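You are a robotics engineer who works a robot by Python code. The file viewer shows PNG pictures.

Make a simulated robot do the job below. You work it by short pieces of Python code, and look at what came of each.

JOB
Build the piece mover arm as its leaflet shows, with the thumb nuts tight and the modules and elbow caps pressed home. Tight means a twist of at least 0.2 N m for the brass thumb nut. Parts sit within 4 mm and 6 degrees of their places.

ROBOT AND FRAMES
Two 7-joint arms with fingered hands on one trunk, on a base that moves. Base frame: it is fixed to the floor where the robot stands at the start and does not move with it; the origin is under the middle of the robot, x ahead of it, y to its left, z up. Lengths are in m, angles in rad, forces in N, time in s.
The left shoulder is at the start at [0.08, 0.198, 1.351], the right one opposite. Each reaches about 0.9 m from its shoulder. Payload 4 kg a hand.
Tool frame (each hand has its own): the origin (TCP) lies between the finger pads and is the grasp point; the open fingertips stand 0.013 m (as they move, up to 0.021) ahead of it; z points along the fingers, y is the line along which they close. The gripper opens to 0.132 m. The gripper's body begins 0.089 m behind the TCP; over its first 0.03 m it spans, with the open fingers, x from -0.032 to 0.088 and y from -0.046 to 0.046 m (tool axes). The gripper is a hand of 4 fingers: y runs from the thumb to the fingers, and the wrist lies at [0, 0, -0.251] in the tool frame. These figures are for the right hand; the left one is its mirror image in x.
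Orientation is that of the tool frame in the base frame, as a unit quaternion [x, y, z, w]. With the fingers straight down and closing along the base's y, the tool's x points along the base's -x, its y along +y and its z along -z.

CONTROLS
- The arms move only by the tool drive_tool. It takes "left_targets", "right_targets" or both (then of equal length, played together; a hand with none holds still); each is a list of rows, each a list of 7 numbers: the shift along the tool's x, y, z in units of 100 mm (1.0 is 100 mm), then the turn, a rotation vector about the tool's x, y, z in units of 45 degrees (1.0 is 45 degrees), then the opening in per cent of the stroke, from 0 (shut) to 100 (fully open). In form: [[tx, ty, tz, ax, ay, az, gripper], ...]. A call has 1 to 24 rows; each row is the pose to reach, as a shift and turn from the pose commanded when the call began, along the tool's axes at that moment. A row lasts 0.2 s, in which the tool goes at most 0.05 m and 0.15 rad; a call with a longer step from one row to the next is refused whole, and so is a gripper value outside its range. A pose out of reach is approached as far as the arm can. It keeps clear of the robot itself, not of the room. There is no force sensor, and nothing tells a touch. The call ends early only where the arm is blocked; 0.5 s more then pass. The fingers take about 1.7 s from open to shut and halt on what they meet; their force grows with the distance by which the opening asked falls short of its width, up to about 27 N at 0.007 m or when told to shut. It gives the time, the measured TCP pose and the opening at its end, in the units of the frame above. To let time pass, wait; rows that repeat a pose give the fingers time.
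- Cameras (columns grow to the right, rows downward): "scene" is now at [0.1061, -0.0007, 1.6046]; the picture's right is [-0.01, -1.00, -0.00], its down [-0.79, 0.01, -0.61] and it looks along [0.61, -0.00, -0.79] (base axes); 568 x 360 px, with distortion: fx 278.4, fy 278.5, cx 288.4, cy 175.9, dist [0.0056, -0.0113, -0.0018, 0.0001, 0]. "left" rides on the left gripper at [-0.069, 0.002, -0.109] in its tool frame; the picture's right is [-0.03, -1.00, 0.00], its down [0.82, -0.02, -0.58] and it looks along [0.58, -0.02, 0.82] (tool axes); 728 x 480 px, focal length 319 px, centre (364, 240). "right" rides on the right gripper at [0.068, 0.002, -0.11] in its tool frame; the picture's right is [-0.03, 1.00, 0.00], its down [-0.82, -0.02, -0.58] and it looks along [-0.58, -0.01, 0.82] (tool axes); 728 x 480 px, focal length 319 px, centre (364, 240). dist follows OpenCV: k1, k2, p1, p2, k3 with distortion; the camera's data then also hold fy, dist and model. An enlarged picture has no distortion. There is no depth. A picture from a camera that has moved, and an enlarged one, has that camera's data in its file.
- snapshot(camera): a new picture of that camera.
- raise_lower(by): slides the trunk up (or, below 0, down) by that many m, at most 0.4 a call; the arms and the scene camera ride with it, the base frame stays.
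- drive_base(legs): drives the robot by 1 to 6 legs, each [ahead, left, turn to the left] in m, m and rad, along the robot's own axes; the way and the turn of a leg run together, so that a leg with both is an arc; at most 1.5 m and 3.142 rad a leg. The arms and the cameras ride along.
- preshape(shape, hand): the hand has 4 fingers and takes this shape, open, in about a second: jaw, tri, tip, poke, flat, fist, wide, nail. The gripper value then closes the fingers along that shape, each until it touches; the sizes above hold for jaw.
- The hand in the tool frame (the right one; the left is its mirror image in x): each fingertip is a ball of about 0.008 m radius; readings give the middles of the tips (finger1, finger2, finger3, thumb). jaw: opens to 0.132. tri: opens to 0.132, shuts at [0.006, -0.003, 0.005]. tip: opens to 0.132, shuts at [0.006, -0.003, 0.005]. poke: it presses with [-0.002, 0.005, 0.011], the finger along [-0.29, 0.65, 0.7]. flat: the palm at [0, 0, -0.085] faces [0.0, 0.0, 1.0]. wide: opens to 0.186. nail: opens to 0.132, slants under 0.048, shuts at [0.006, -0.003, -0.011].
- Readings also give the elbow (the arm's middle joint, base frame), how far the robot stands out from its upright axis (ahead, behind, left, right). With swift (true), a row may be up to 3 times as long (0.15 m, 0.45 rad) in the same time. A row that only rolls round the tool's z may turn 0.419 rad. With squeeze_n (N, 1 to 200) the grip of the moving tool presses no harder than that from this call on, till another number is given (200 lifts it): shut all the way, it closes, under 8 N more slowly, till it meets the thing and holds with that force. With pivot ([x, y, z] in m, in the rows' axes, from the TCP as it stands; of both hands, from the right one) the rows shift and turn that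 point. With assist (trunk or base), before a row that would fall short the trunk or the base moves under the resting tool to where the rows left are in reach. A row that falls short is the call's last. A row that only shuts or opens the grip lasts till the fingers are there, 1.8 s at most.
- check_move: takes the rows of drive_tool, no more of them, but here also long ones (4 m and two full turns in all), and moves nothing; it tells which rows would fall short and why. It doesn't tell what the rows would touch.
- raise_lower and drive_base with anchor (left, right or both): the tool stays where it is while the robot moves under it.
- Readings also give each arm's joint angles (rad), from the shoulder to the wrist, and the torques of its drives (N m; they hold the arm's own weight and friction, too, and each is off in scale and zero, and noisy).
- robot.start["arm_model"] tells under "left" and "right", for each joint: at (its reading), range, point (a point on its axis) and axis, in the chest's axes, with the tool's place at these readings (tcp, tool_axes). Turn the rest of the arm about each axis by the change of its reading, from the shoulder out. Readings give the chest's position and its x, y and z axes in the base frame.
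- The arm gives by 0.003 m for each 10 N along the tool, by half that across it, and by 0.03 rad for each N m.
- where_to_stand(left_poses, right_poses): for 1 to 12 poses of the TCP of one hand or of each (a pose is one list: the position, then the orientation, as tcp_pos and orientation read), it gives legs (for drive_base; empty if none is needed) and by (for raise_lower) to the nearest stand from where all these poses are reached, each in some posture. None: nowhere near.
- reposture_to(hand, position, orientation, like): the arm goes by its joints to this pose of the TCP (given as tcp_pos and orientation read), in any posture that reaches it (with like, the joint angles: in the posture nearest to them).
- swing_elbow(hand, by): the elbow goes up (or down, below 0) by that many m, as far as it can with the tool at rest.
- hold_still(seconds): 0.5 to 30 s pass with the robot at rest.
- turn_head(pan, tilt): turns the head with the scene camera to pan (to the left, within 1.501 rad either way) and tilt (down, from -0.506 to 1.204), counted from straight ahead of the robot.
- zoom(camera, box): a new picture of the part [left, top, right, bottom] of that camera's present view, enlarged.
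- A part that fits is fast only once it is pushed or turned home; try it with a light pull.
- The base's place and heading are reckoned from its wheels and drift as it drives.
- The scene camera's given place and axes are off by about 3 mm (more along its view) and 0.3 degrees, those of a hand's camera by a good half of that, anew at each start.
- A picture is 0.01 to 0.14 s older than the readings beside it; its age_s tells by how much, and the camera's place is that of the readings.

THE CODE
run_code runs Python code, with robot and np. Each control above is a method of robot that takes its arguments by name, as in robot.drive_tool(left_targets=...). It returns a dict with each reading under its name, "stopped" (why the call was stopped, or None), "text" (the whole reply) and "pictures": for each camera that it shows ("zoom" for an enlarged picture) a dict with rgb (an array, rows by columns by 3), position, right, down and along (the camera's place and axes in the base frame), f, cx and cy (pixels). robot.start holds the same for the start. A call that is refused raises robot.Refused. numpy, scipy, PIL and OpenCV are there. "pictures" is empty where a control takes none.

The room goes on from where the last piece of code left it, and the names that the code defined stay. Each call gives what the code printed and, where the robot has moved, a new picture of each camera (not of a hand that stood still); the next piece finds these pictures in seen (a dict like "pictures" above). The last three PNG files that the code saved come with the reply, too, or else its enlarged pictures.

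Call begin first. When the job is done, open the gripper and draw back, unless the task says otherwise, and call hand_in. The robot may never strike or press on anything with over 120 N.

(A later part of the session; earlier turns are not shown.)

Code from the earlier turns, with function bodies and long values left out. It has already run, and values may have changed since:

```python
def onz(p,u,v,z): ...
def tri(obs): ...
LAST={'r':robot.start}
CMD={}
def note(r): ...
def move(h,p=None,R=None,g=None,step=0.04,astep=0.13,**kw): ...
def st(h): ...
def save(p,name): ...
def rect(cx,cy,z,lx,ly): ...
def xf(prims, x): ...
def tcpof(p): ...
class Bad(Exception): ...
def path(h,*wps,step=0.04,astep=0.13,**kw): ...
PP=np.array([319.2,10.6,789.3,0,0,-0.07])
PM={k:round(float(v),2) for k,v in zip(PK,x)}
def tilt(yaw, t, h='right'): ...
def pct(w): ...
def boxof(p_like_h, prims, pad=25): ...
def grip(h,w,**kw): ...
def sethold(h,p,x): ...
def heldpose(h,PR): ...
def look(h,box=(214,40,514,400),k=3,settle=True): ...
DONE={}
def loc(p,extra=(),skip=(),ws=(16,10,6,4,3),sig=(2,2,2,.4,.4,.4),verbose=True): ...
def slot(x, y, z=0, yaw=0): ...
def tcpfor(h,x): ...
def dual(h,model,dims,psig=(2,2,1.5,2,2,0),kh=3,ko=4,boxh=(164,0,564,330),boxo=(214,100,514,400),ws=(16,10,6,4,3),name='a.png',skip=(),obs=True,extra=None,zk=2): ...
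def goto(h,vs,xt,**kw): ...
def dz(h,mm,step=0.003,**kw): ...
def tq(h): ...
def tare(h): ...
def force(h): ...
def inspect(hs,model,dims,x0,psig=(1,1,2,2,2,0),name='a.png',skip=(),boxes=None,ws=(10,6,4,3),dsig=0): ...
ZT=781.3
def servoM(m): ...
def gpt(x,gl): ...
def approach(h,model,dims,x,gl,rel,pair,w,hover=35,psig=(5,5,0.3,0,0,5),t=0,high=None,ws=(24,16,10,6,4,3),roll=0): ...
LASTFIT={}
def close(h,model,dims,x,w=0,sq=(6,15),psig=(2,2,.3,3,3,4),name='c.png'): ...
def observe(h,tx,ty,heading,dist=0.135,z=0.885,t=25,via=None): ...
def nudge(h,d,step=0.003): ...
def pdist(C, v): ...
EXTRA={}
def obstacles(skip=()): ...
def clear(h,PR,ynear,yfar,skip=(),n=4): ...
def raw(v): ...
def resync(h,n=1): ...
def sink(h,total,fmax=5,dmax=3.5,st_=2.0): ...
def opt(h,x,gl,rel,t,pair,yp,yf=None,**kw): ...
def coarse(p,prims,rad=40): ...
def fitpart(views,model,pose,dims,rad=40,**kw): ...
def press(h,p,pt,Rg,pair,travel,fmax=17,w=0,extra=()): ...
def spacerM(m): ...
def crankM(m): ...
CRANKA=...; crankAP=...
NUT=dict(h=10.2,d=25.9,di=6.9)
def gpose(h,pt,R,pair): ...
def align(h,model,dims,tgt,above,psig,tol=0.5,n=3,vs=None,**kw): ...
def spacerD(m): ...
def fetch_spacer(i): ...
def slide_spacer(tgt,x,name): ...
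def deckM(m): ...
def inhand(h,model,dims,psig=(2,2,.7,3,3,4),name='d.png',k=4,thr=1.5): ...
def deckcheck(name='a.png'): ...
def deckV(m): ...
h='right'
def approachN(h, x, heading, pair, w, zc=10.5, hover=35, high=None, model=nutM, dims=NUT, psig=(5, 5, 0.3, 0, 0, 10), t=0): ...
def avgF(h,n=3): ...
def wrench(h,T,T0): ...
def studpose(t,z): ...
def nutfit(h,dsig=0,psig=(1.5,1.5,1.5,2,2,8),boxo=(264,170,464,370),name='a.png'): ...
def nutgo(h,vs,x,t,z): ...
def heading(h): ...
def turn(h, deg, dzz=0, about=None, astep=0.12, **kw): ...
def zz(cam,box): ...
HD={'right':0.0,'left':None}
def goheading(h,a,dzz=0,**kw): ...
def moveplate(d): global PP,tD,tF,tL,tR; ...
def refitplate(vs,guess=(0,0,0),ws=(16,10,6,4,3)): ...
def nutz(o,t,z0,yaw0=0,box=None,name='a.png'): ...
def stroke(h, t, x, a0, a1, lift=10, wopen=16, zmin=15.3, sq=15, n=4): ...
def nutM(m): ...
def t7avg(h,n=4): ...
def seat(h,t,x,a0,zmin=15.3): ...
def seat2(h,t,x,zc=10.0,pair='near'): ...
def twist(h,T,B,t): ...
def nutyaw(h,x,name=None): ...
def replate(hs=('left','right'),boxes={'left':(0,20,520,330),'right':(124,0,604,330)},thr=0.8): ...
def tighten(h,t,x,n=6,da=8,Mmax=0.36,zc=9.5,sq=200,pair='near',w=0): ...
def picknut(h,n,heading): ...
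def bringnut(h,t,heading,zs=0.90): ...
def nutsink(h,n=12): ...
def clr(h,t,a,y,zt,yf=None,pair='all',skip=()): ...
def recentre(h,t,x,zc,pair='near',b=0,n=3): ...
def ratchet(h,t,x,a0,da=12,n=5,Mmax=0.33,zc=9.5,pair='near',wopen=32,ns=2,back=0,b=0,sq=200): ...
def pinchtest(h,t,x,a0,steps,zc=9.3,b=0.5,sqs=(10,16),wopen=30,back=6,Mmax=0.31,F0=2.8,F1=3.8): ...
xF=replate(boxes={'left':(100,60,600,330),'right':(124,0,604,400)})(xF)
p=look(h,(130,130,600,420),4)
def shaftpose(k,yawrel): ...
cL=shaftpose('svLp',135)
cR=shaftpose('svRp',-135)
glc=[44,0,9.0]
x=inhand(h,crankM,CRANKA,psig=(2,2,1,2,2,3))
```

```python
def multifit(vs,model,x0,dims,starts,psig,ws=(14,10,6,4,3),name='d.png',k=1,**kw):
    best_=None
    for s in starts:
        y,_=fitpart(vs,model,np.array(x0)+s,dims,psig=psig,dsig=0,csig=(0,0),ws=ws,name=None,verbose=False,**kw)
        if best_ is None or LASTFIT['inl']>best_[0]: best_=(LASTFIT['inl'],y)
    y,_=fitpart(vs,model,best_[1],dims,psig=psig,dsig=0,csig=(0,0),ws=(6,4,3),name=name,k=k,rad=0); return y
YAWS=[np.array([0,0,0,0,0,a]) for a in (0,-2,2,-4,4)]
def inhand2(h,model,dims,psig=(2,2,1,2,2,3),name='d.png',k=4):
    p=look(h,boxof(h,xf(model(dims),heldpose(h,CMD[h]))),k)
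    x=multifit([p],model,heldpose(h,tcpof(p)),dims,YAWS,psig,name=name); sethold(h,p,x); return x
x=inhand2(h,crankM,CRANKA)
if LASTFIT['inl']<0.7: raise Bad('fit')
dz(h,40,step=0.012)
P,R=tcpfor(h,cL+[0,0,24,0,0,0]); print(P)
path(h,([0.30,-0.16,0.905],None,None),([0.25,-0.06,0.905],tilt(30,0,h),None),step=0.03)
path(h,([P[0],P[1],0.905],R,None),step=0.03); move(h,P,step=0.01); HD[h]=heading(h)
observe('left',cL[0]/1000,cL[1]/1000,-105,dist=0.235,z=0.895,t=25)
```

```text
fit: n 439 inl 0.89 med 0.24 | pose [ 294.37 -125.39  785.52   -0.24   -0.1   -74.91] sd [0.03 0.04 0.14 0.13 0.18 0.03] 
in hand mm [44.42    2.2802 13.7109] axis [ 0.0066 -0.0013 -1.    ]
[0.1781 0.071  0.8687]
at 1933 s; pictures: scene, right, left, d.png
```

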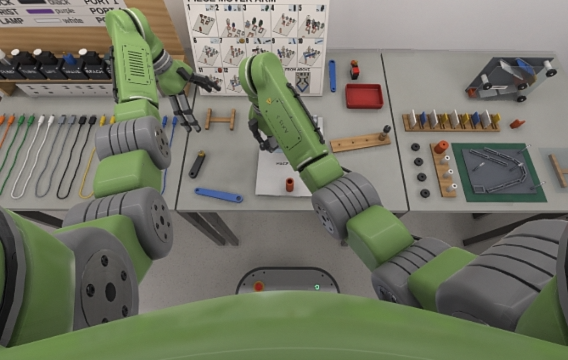

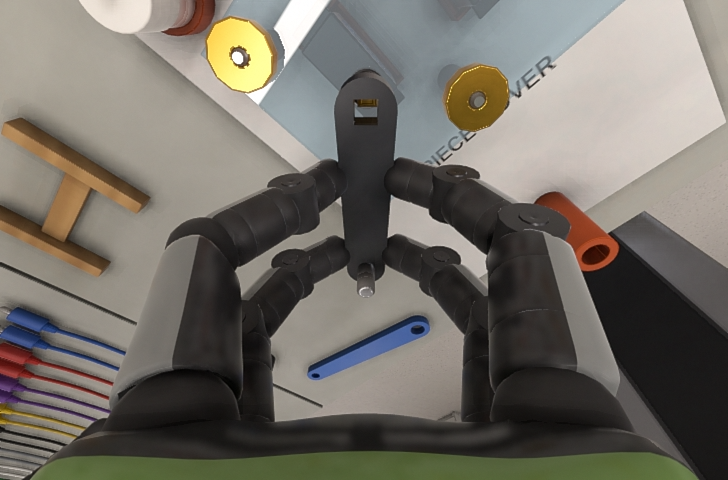

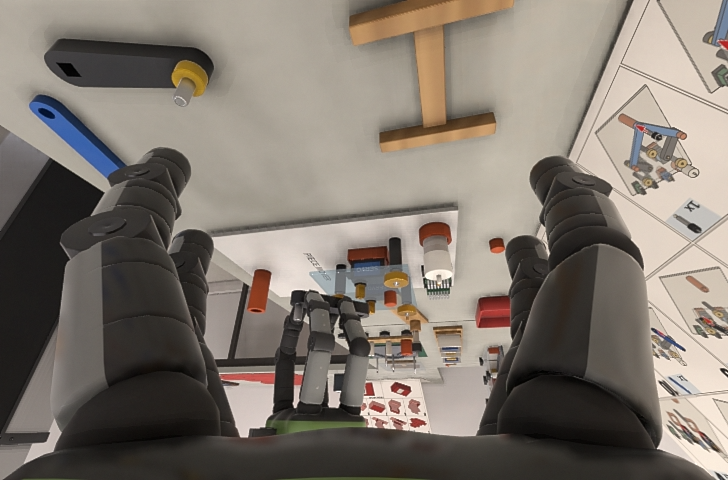

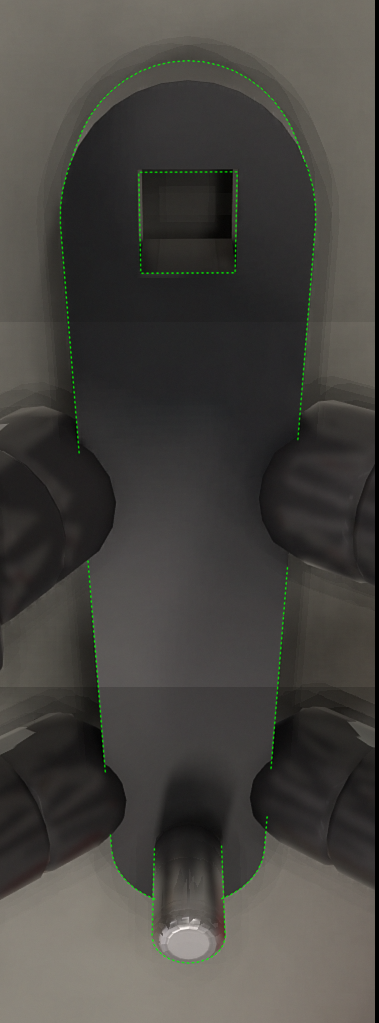

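```python
def shaftM(m):
    sq=lambda z,s: rect(0,0,z,s,s)
    return [('hull',np.vstack([sq(0,m['s']),sq(m['h']-m['c'],m['s']),sq(m['h'],m['s']-2*m['c'])])),('loop',sq(m['h'],m['s']-2*m['c'])),('loop',sq(m['h']-m['c'],m['s']))]
SH={'s':7.9,'h':15.3,'c':1.82}
def noshaft(m): return servoM(m)[:2]
for k in ('svLp','svRp'): DONE[k]=(noshaft,)+DONE[k][1:]
a=np.radians(HD[h]); nudge(h,[24*np.cos(a),24*np.sin(a),4],step=0.008)
pr=xf(crankM(CRANKA),heldpose(h,CMD[h]))
vs=[loc(look(h,(164,0,604,260),4),pr),loc(look('left',(264,200,464,350),6,settle=False),pr)]
sL,d=fitpart(vs,shaftM,cL,SH,psig=(1,1,.5,0,0,3),dsig={'s':.2,'c':.3},csig=(0,0),ws=(8,6,4,3),name='a.png',rad=0,k=3,gap=3); print((sL-cL).round(2))
```

```text
fit: n 822 inl 0.68 med 0.53 |   cam right corr [-0.24  0.32  0.25  0.04  0.07  0.04] sd [0.12 0.13 0.07 0.05 0.03 0.02]
fit: n 1500 inl 0.71 med 0.75 |   cam left corr [ 0.21  1.38 -0.69  0.16 -0.15 -0.03] sd [0.21 0.16 0.17 0.02 0.03 0.02]
fit: n 467 inl 0.83 med 0.14 | pose [207.24  37.88 831.33   0.     0.   133.34] sd [0.01 0.01 0.07 0.   0.   0.26] {'s': 8.01, 'h': 15.3, 'c': 1.79}
[-0.55  0.11  0.03  0.    0.    0.12]
at 1934 s; pictures: scene, right, a.png
```

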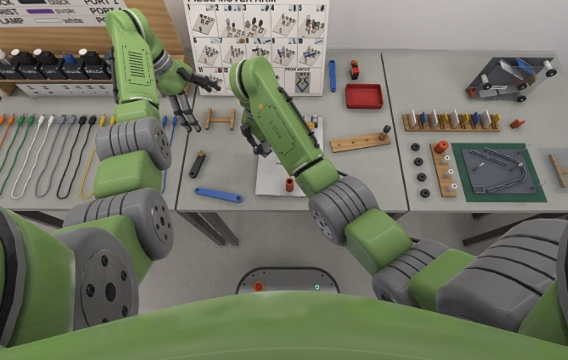

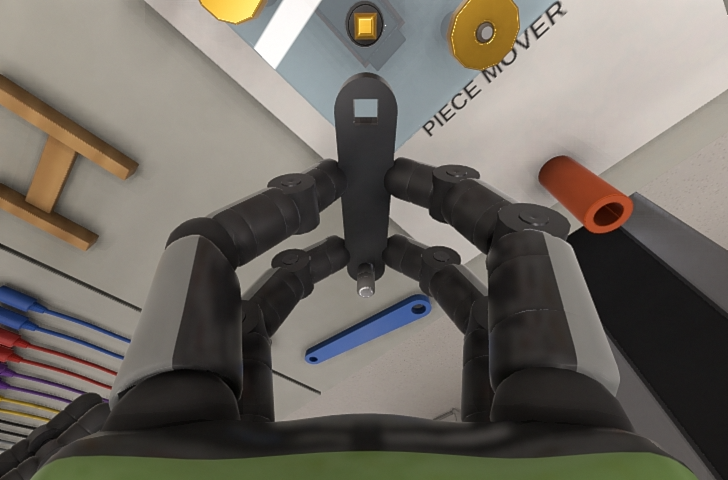

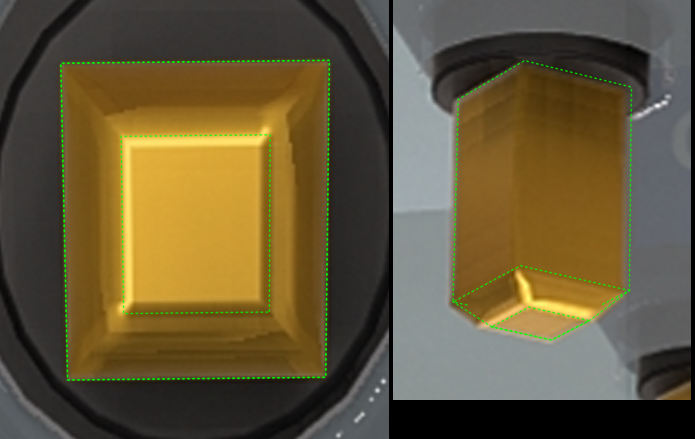

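```python
cL=sL.copy(); cL[2]=PP[2]+42
EXTRA.pop('crankA'); EXTRA.pop('crankApin')
KW=dict(boxh=(164,0,604,330),boxo=(244,200,464,360),ko=5,ws=(10,6,4,3))
goto(h,vs,cL+[0,0,21,0,0,0],step=0.008)
vs,x=dual(h,crankM,CRANKA,psig=(1.5,1.5,1.5,1,1,2),**KW); print((x-cL).round(2))
vs,x=align(h,crankM,CRANKA,cL,17.8,(1.5,1.5,1.5,1,1,2),tol=0.6,vs=vs,**KW)
```

```text
fit: n 768 inl 0.65 med 0.61 |   cam right corr [-1.05  0.11 -0.03 -0.14  0.14  0.07] sd [0.14 0.15 0.08 0.06 0.04 0.02]
fit: n 1305 inl 0.75 med 0.70 |   cam left corr [ 0.33  1.66 -0.66  0.19 -0.17 -0.09] sd [0.25 0.21 0.17 0.03 0.03 0.02]
coarse [-0.   0.1  0.2] [0.81, 0.84] fit: n 462 inl 0.83 med 0.49 | pose [207.05  38.82 852.77   0.11   0.19 133.56] sd [0.05 0.05 0.1  0.23 0.21 0.06] 
in hand mm [44.3701  2.2369 13.4526] axis [ 0.0092 -0.0053 -0.9999]
[-0.19  0.94 21.47  0.11  0.19  0.22]
fit: n 776 inl 0.66 med 0.64 |   cam right corr [-0.83 -0.04  0.27 -0.08  0.15  0.06] sd [0.13 0.15 0.07 0.06 0.04 0.02]
fit: n 1268 inl 0.76 med 0.69 |   cam left corr [ 0.36  1.66 -0.64  0.2  -0.17 -0.09] sd [0.25 0.22 0.17 0.03 0.03 0.03]
coarse [-0.1 -0.  -0.1] [0.81, 0.86] fit: n 459 inl 0.83 med 0.49 | pose [207.22  37.95 849.47  -0.53   0.38 133.6 ] sd [0.04 0.05 0.11 0.24 0.21 0.06] 
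in hand mm [44.3526  2.2481 13.4986] axis [ 0.0102 -0.0081 -0.9999]
>> to target [-0.02  0.07 18.17 -0.53  0.38  0.26]
at 1937 s; pictures: scene, right, a.png
```

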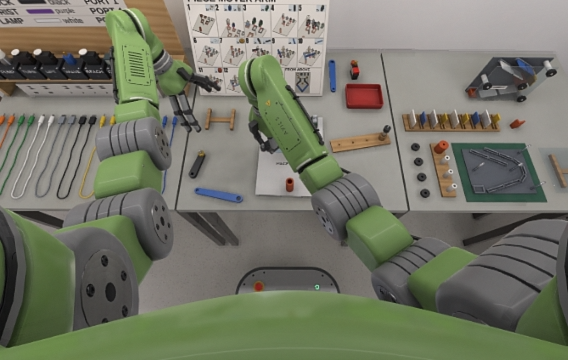

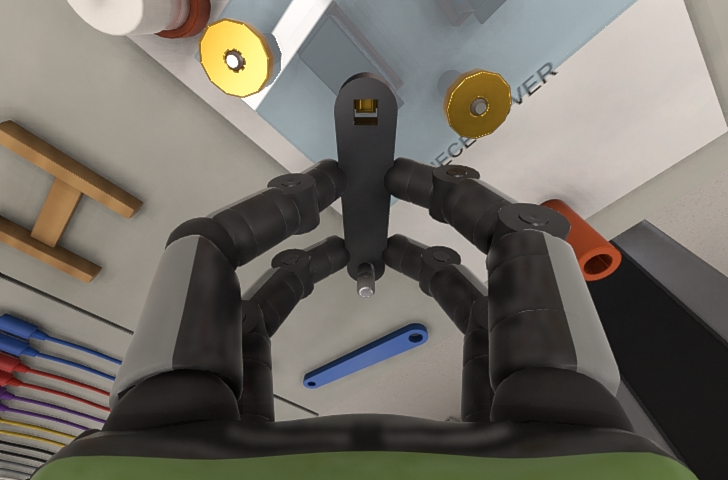

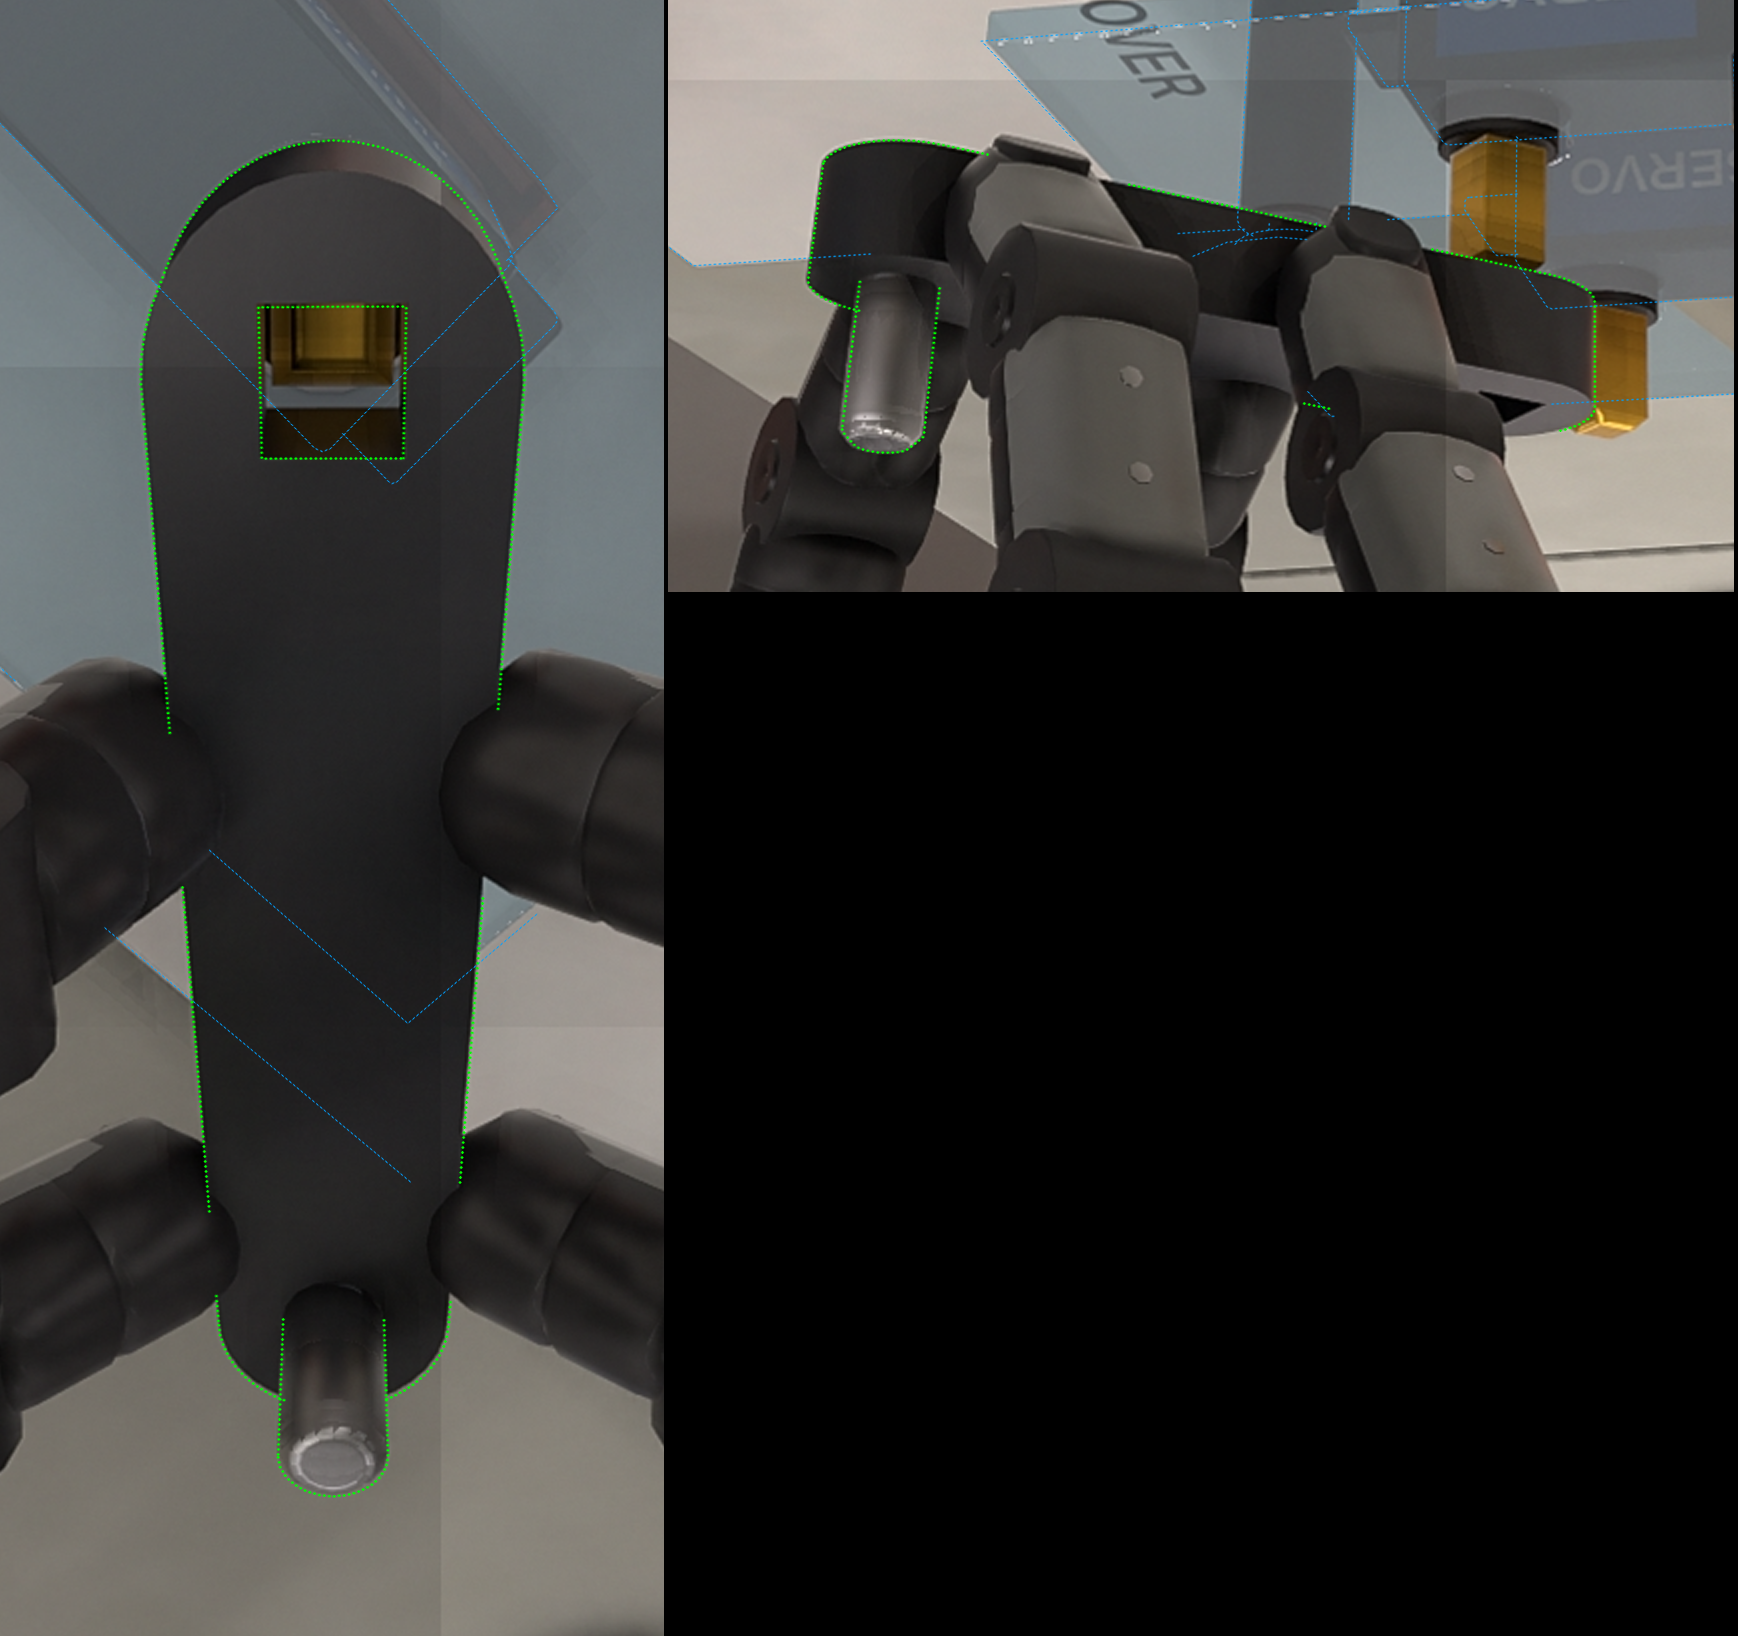

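```python
tare(h); done=sink(h,18.5,fmax=2.5,dmax=2.0,st_=1.5); print(force(h).round(1))
vs,x=dual(h,crankM,CRANKA,psig=(1.5,1.5,2.5,2,2,2),zk=1,**KW); print((x-cL).round(2))
```

```text
1.5:lag0.6,F0.2  3.0:lag-1.4,F0.4  4.5:lag0.2,F0.2  6.0:lag-1.1,F-0.0  7.5:lag0.4,F0.7  9.0:lag-0.0,F0.9  10.5:lag-0.4,F0.5  12.0:lag-0.3,F1.1  13.5:lag0.1,F1.1  15.0:lag-1.1,F-0.3  16.5:lag-0.0,F0.7  18.0:lag-0.0,F0.4  18.5:lag0.3,F0.9  
[-0.4 -0.4  0.9]
fit: n 817 inl 0.64 med 0.53 |   cam right corr [-0.62 -0.43  0.01 -0.   -0.06 -0.09] sd [0.17 0.12 0.07 0.05 0.06 0.03]
fit: n 1204 inl 0.80 med 0.65 |   cam left corr [ 0.66  1.41 -0.4   0.17 -0.2  -0.05] sd [0.25 0.22 0.17 0.03 0.03 0.03]
coarse [-0.1 -0.1  0.1] [0.8, 0.81] fit: n 453 inl 0.88 med 0.44 | pose [208.06  37.6  831.58  -0.1   -0.6  133.67] sd [0.05 0.05 0.11 0.25 0.24 0.06] 
in hand mm [44.4159  2.0798 13.2381] axis [ 0.0058  0.0054 -1.    ]
[ 0.82 -0.28  0.28 -0.1  -0.6   0.33]
at 1945 s; pictures: scene, right, a.png
```

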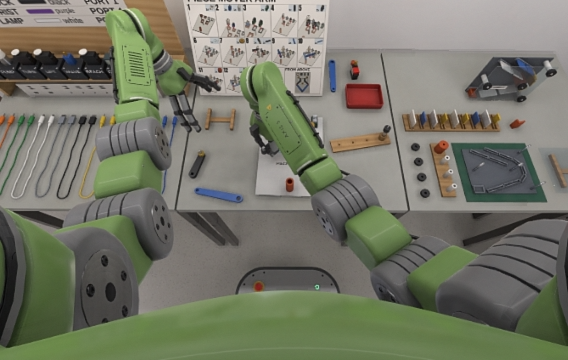

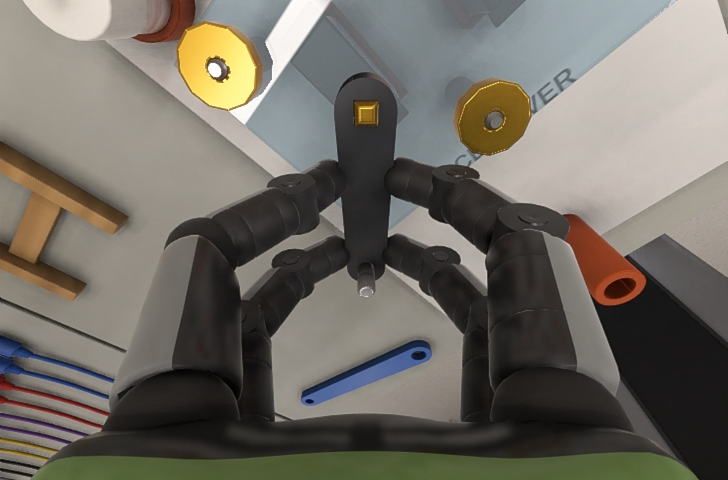

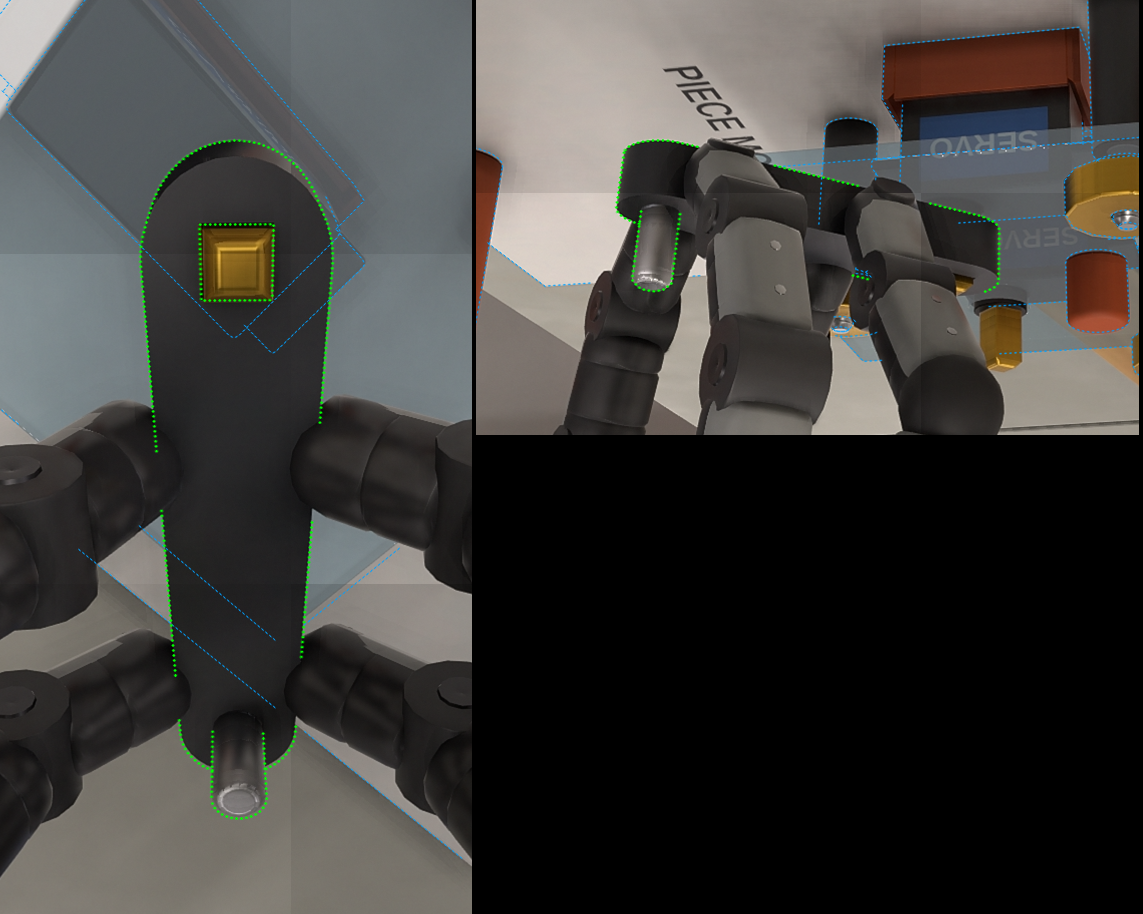

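```python
sink(h,1.6,fmax=2.0,dmax=1.5,st_=0.8); dz(h,0.5)
grip(h,28,squeeze_n=200); dz(h,12,step=0.004); dz(h,30,step=0.01)
vs,x,_=inspect(['right','left'],crankM,CRANKA,cL,psig=(1,1,1.5,2,2,2),boxes={'right':(164,0,604,300),'left':(244,200,464,360)}); print((x-cL).round(2))
DONE['crL']=(crankM,CRANKA,x.copy())
pinL=gpt(x,[70,0,12])*1000; post=slot(PM['px'],0,PM['ph']); print(pinL,post,np.hypot(*(pinL-post[:3])[:2]))
```

```text
0.8:lag0.8,F1.9  1.6:lag2.7,F5.0  
fit: n 1076 inl 0.67 med 0.84 |   cam right corr [-0.61 -0.06 -0.35 -0.03  0.12  0.06] sd [0.11 0.12 0.06 0.04 0.03 0.02]
fit: n 1032 inl 0.87 med 0.55 |   cam left corr [ 0.64  1.52 -0.45  0.22 -0.2  -0.04] sd [0.31 0.26 0.22 0.04 0.04 0.03]
coarse [ 0.9 -0.1 -0.3] [0.87, 0.74] fit: n 596 inl 0.97 med 0.27 | pose [208.06  37.55 831.64  -1.34   0.12 133.25] sd [0.04 0.04 0.09 0.19 0.2  0.04] 
[ 0.83 -0.33  0.34 -1.34  0.12 -0.09]
[160.1278  88.8067 842.5441] [ 60.6033  11.8603 844.13     0.       0.      -1.6431] 125.80100367956322
at 1951 s; pictures: scene, right, a.png
```

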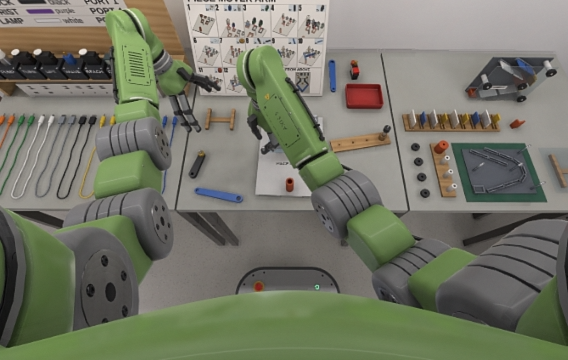

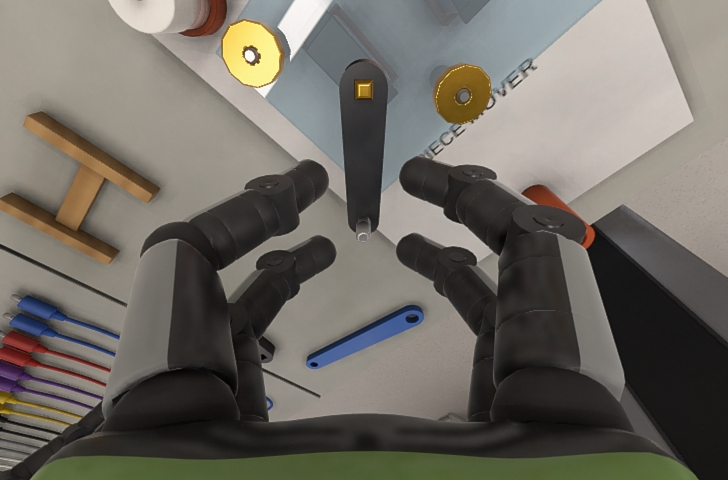

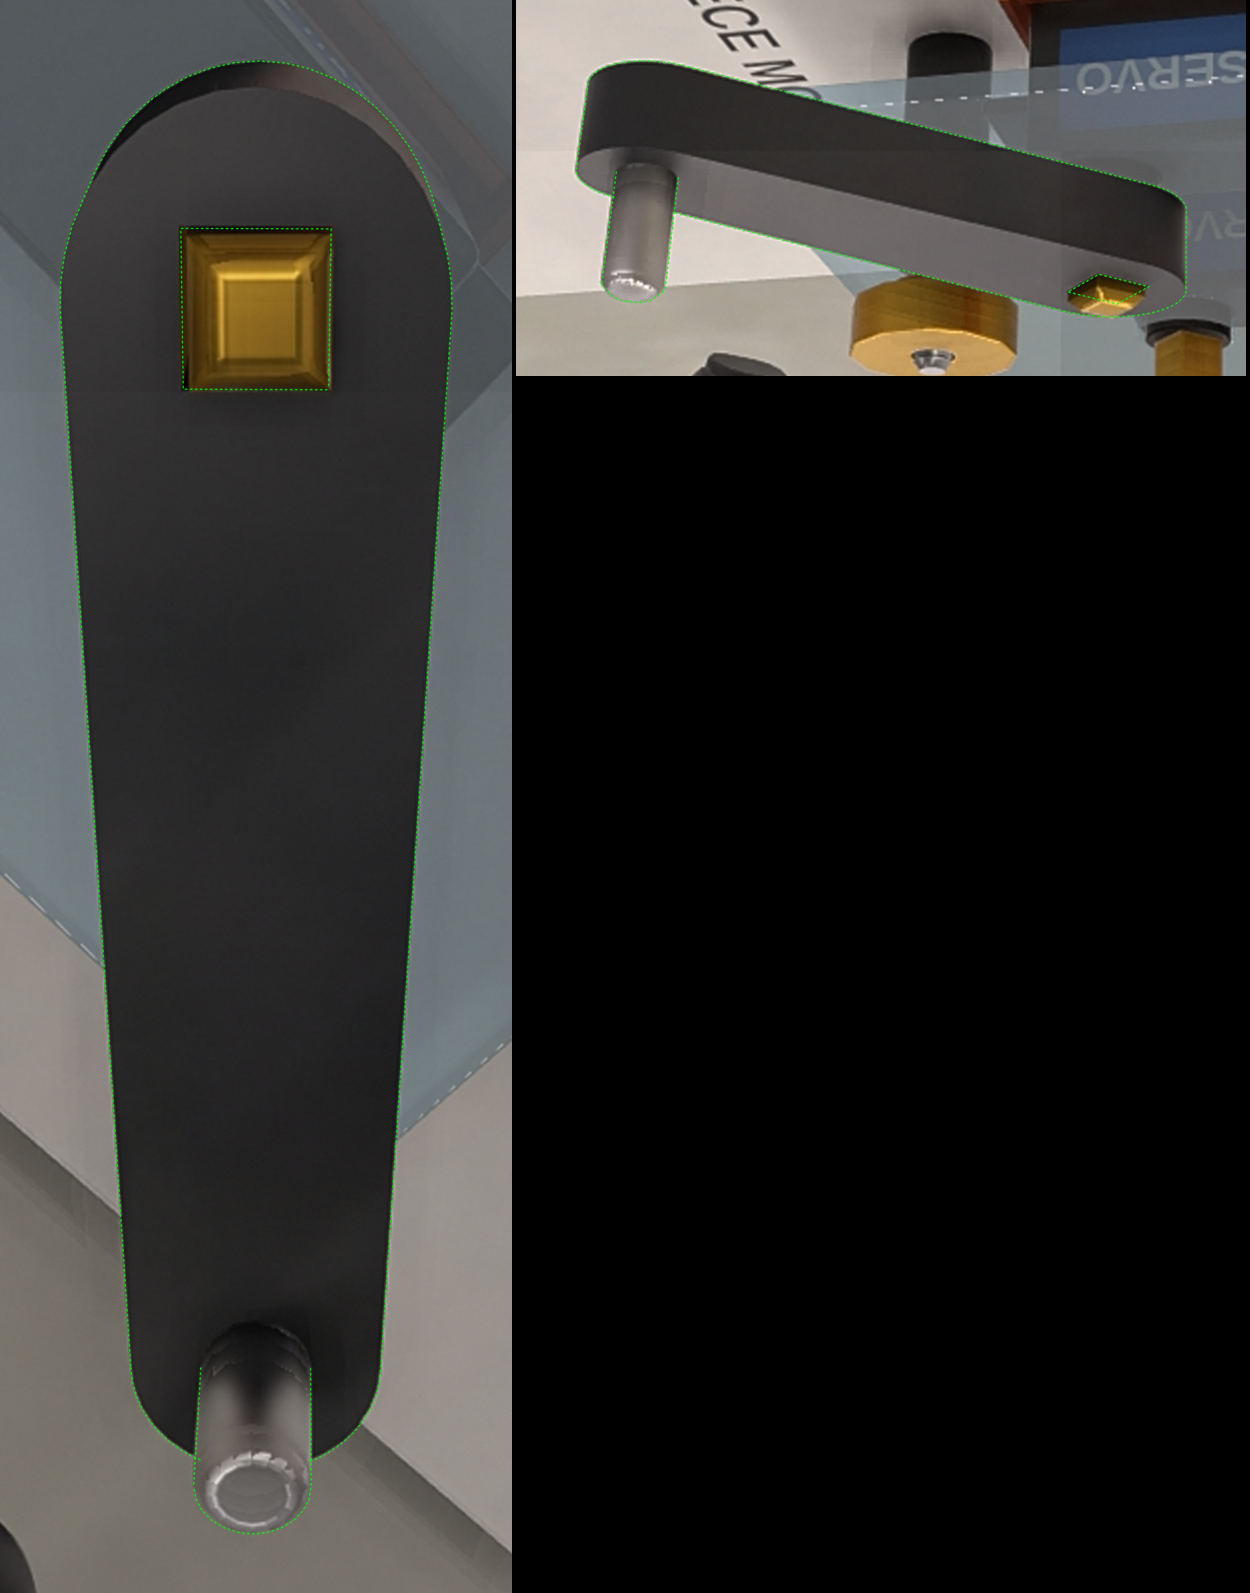

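```python
dz(h,30,step=0.012)
path(h,([0.22,-0.10,0.925],tilt(105,10,h),100))
observe('right',cR[0]/1000,cR[1]/1000,105,dist=0.225,z=0.912,t=25)
h='left'
v1=look(h,(0,0,300,200),4)
path(h,([0.16,0.285,0.90],tilt(-17,0,h),pct(60)))
move(h,[0.15,0.29,0.865],step=0.015)
v2=look(h,(164,0,564,300),3); save(v2,'a.png'); save(v1,'b.png')
```

```text
at 1962 s; pictures: scene, right, left, a.png, b.png
```

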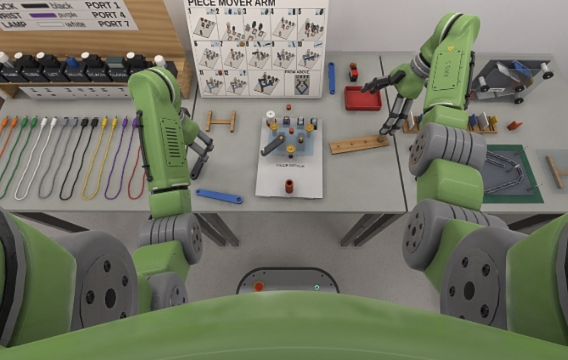

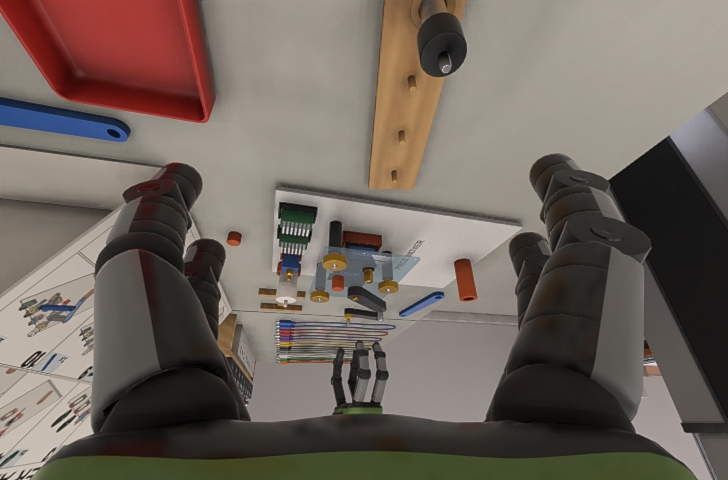

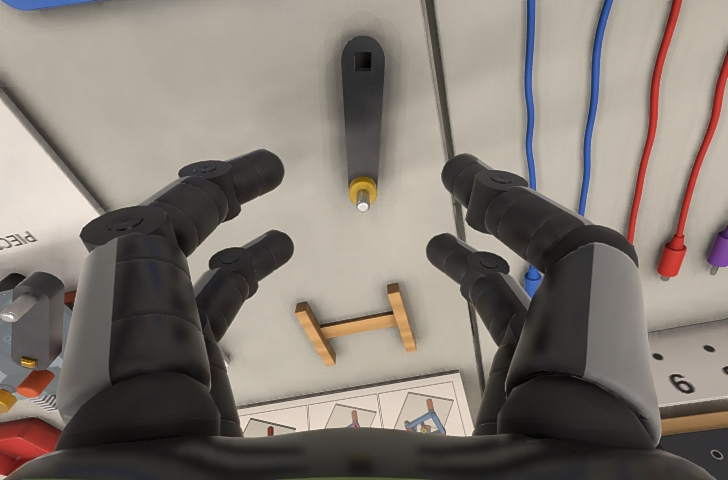

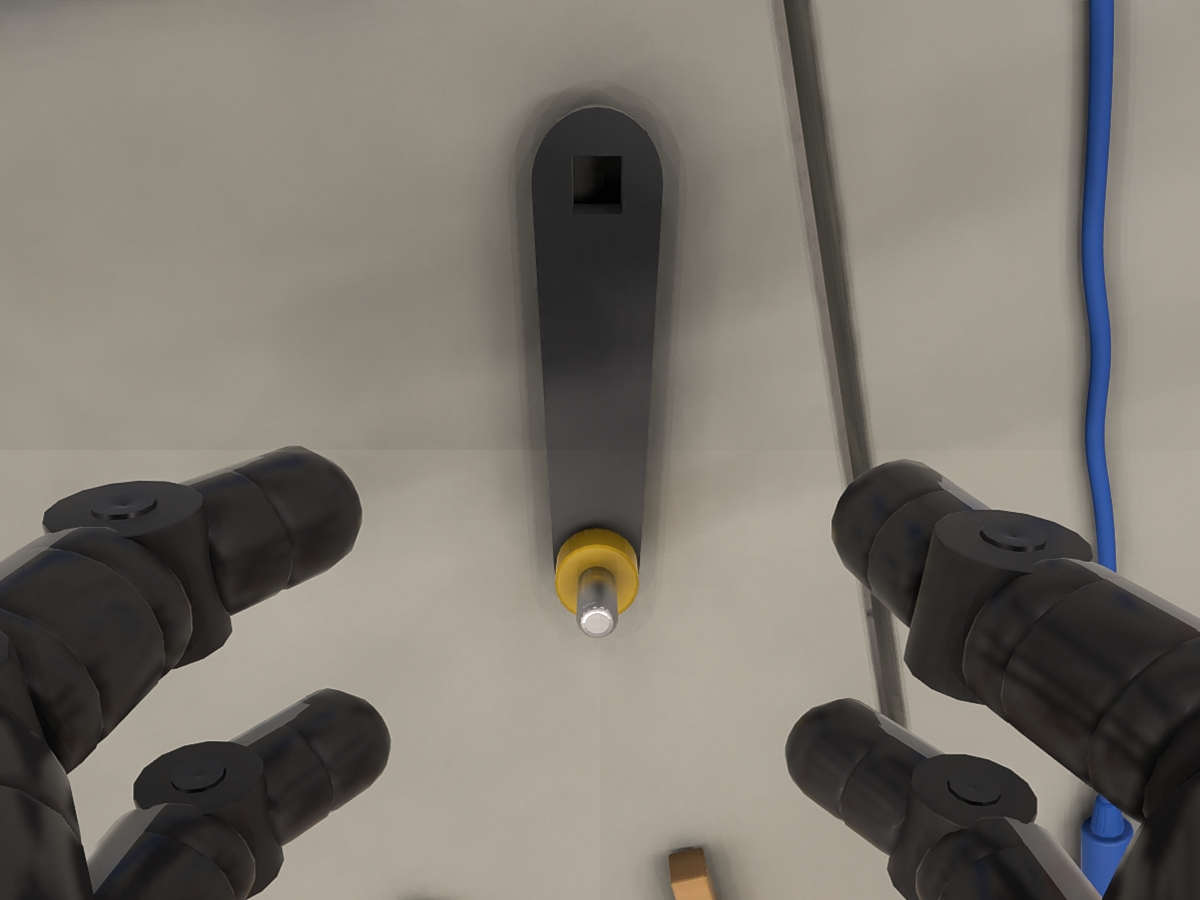

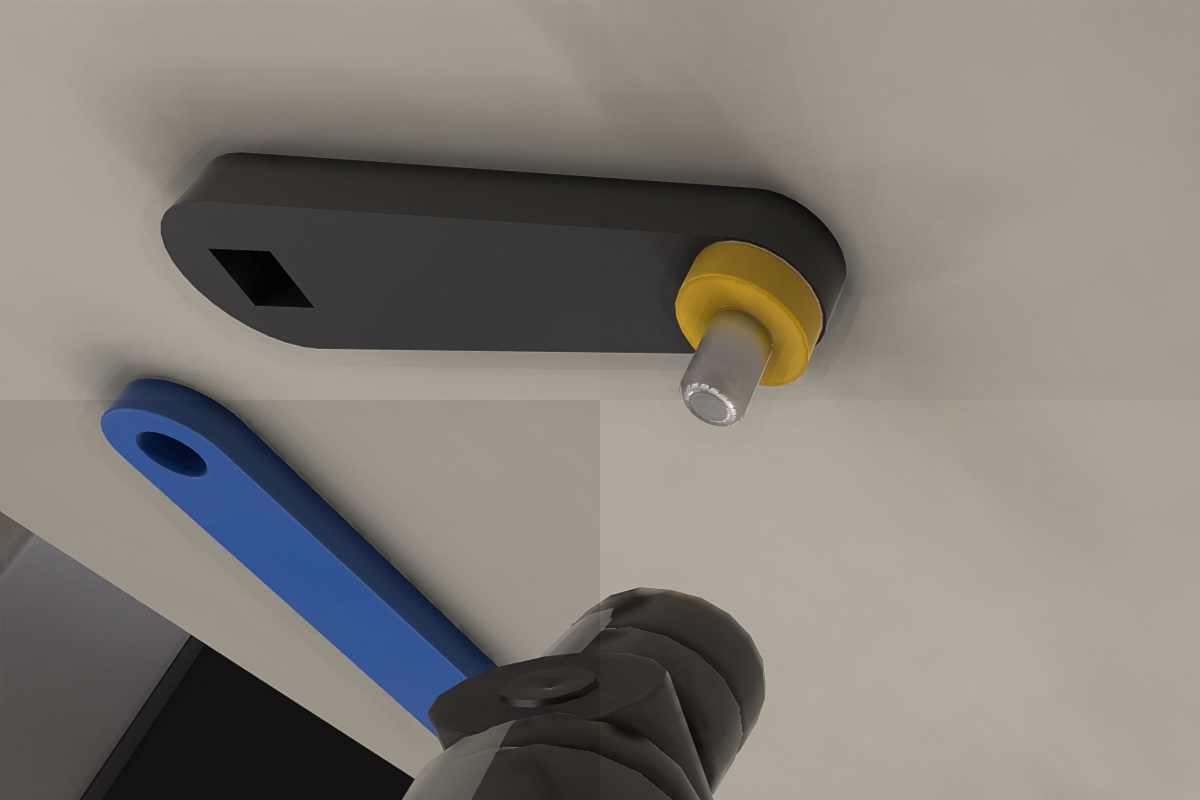

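```python
a=onz(v2,597,183,(ZT+12)/1000)*1000; b,e=tri([(v2,596,623),(v1,711,405)]); b=b*1000; print(a,b,e)
CRANKB=dict(CRANKA,hp=round(b[2]-ZT,1),hc=19.,dc=17.)
x0=np.r_[a[:2],ZT,0,0,np.degrees(np.arctan2(*(b-a)[1::-1]))]
crankBP,d=fitpart([v2,v1],crankM,x0,CRANKB,psig=(3,3,.3,0,0,3),dsig={'hp':2,'hc':2,'dc':1.5},ws=(14,10,6,4,3),name='a.png',k=1,rad=0); CRANKB.update(d)
```

```text
[102.0647 304.5724 793.3   ] [169.849  285.2144 815.866 ] [0.11, 0.11]
fit: n 757 inl 0.95 med 0.20 | pose [102.12 304.38 780.87   0.     0.   -15.87] sd [0.37 0.4  0.24 0.   0.   0.08] {'h': 12.0, 'd0': 21.95, 'd1': 17.98, 'L': 70.0, 's': 8.28, 'hp': 35.58, 'dp': 7.9, 'hc': 20.33, 'dc': 16.99}
at 1962 s; pictures: a.png
```

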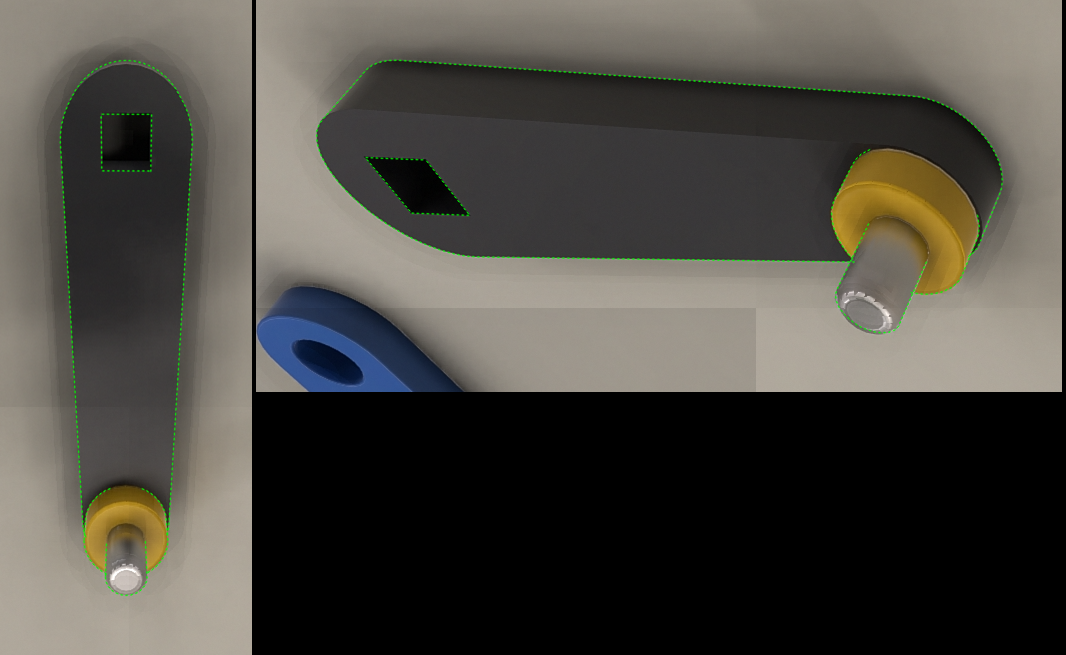

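```python
glb=[42,0,9.0]; crankBP[2]=ZT
for y in (16,22): print('place',y,opt(h,cR,glb,0,0,'all',y,skip=('svRp',)))
x=approach(h,crankM,CRANKB,crankBP,glb,0,'all',32,hover=40,psig=(5,5,0.3,0,0,4))
for s in (5,13): print(grip(h,12,squeeze_n=s),LAST['r'][h+'_fingertips'])
sethold(h,look(h,(300,100,420,200),1),x)
dz(h,5,step=0.002); x=inhand2(h,crankM,CRANKB,name=None)
note(robot.hold_still(seconds=2)); x=inhand2(h,crankM,CRANKB)
```

```text
place 16 {'deckplate': 0.4, 'nF': 9.1, 'sF': 15.6}
place 22 {'deckplate': 0.4, 'nF': 6.9, 'sF': 14.3}
coarse [ 0.6 -0.   0. ] [0.7] fit: n 457 inl 0.89 med 0.42 | pose [102.75 304.3  780.63   0.     0.   -15.77] sd [0.04 0.03 0.14 0.   0.   0.04] 
coarse [-0.4 -0.   0. ] [0.61] fit: n 552 inl 0.83 med 0.41 | pose [102.69 304.27 779.86   0.     0.   -15.87] sd [0.03 0.02 0.09 0.   0.   0.03] 
rest [-0.12 -0.4  -4.05]
0.015 [[-0.018, 0.0144, 0.0051], [0.0179, 0.0146, 0.0051], [0.0174, -0.0152, 0.0046], [-0.0175, -0.0152, 0.005]]
0.0163 [[-0.0183, 0.0143, 0.0042], [0.0174, 0.0139, 0.0043], [0.0178, -0.0157, 0.0039], [-0.018, -0.0141, 0.0041]]
in hand mm [-41.7148   0.3154  13.2277] axis [ 0.0021  0.0043 -1.    ]
fit: n 485 inl 0.87 med 0.33 | pose [102.19 303.73 785.34  -0.35  -0.06 -15.27] sd [0.04 0.03 0.12 0.14 0.12 0.03] 
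in hand mm [-42.0688   1.1104  13.0532] axis [-0.0006 -0.0018 -1.    ]
fit: n 485 inl 0.86 med 0.33 | pose [102.2  303.73 785.33  -0.35  -0.05 -15.27] sd [0.04 0.03 0.12 0.14 0.12 0.03] 
in hand mm [-42.0679   1.1108  13.066 ] axis [-0.0005 -0.0018 -1.    ]
at 1977 s; pictures: scene, left, a.png, b.png, d.png
```

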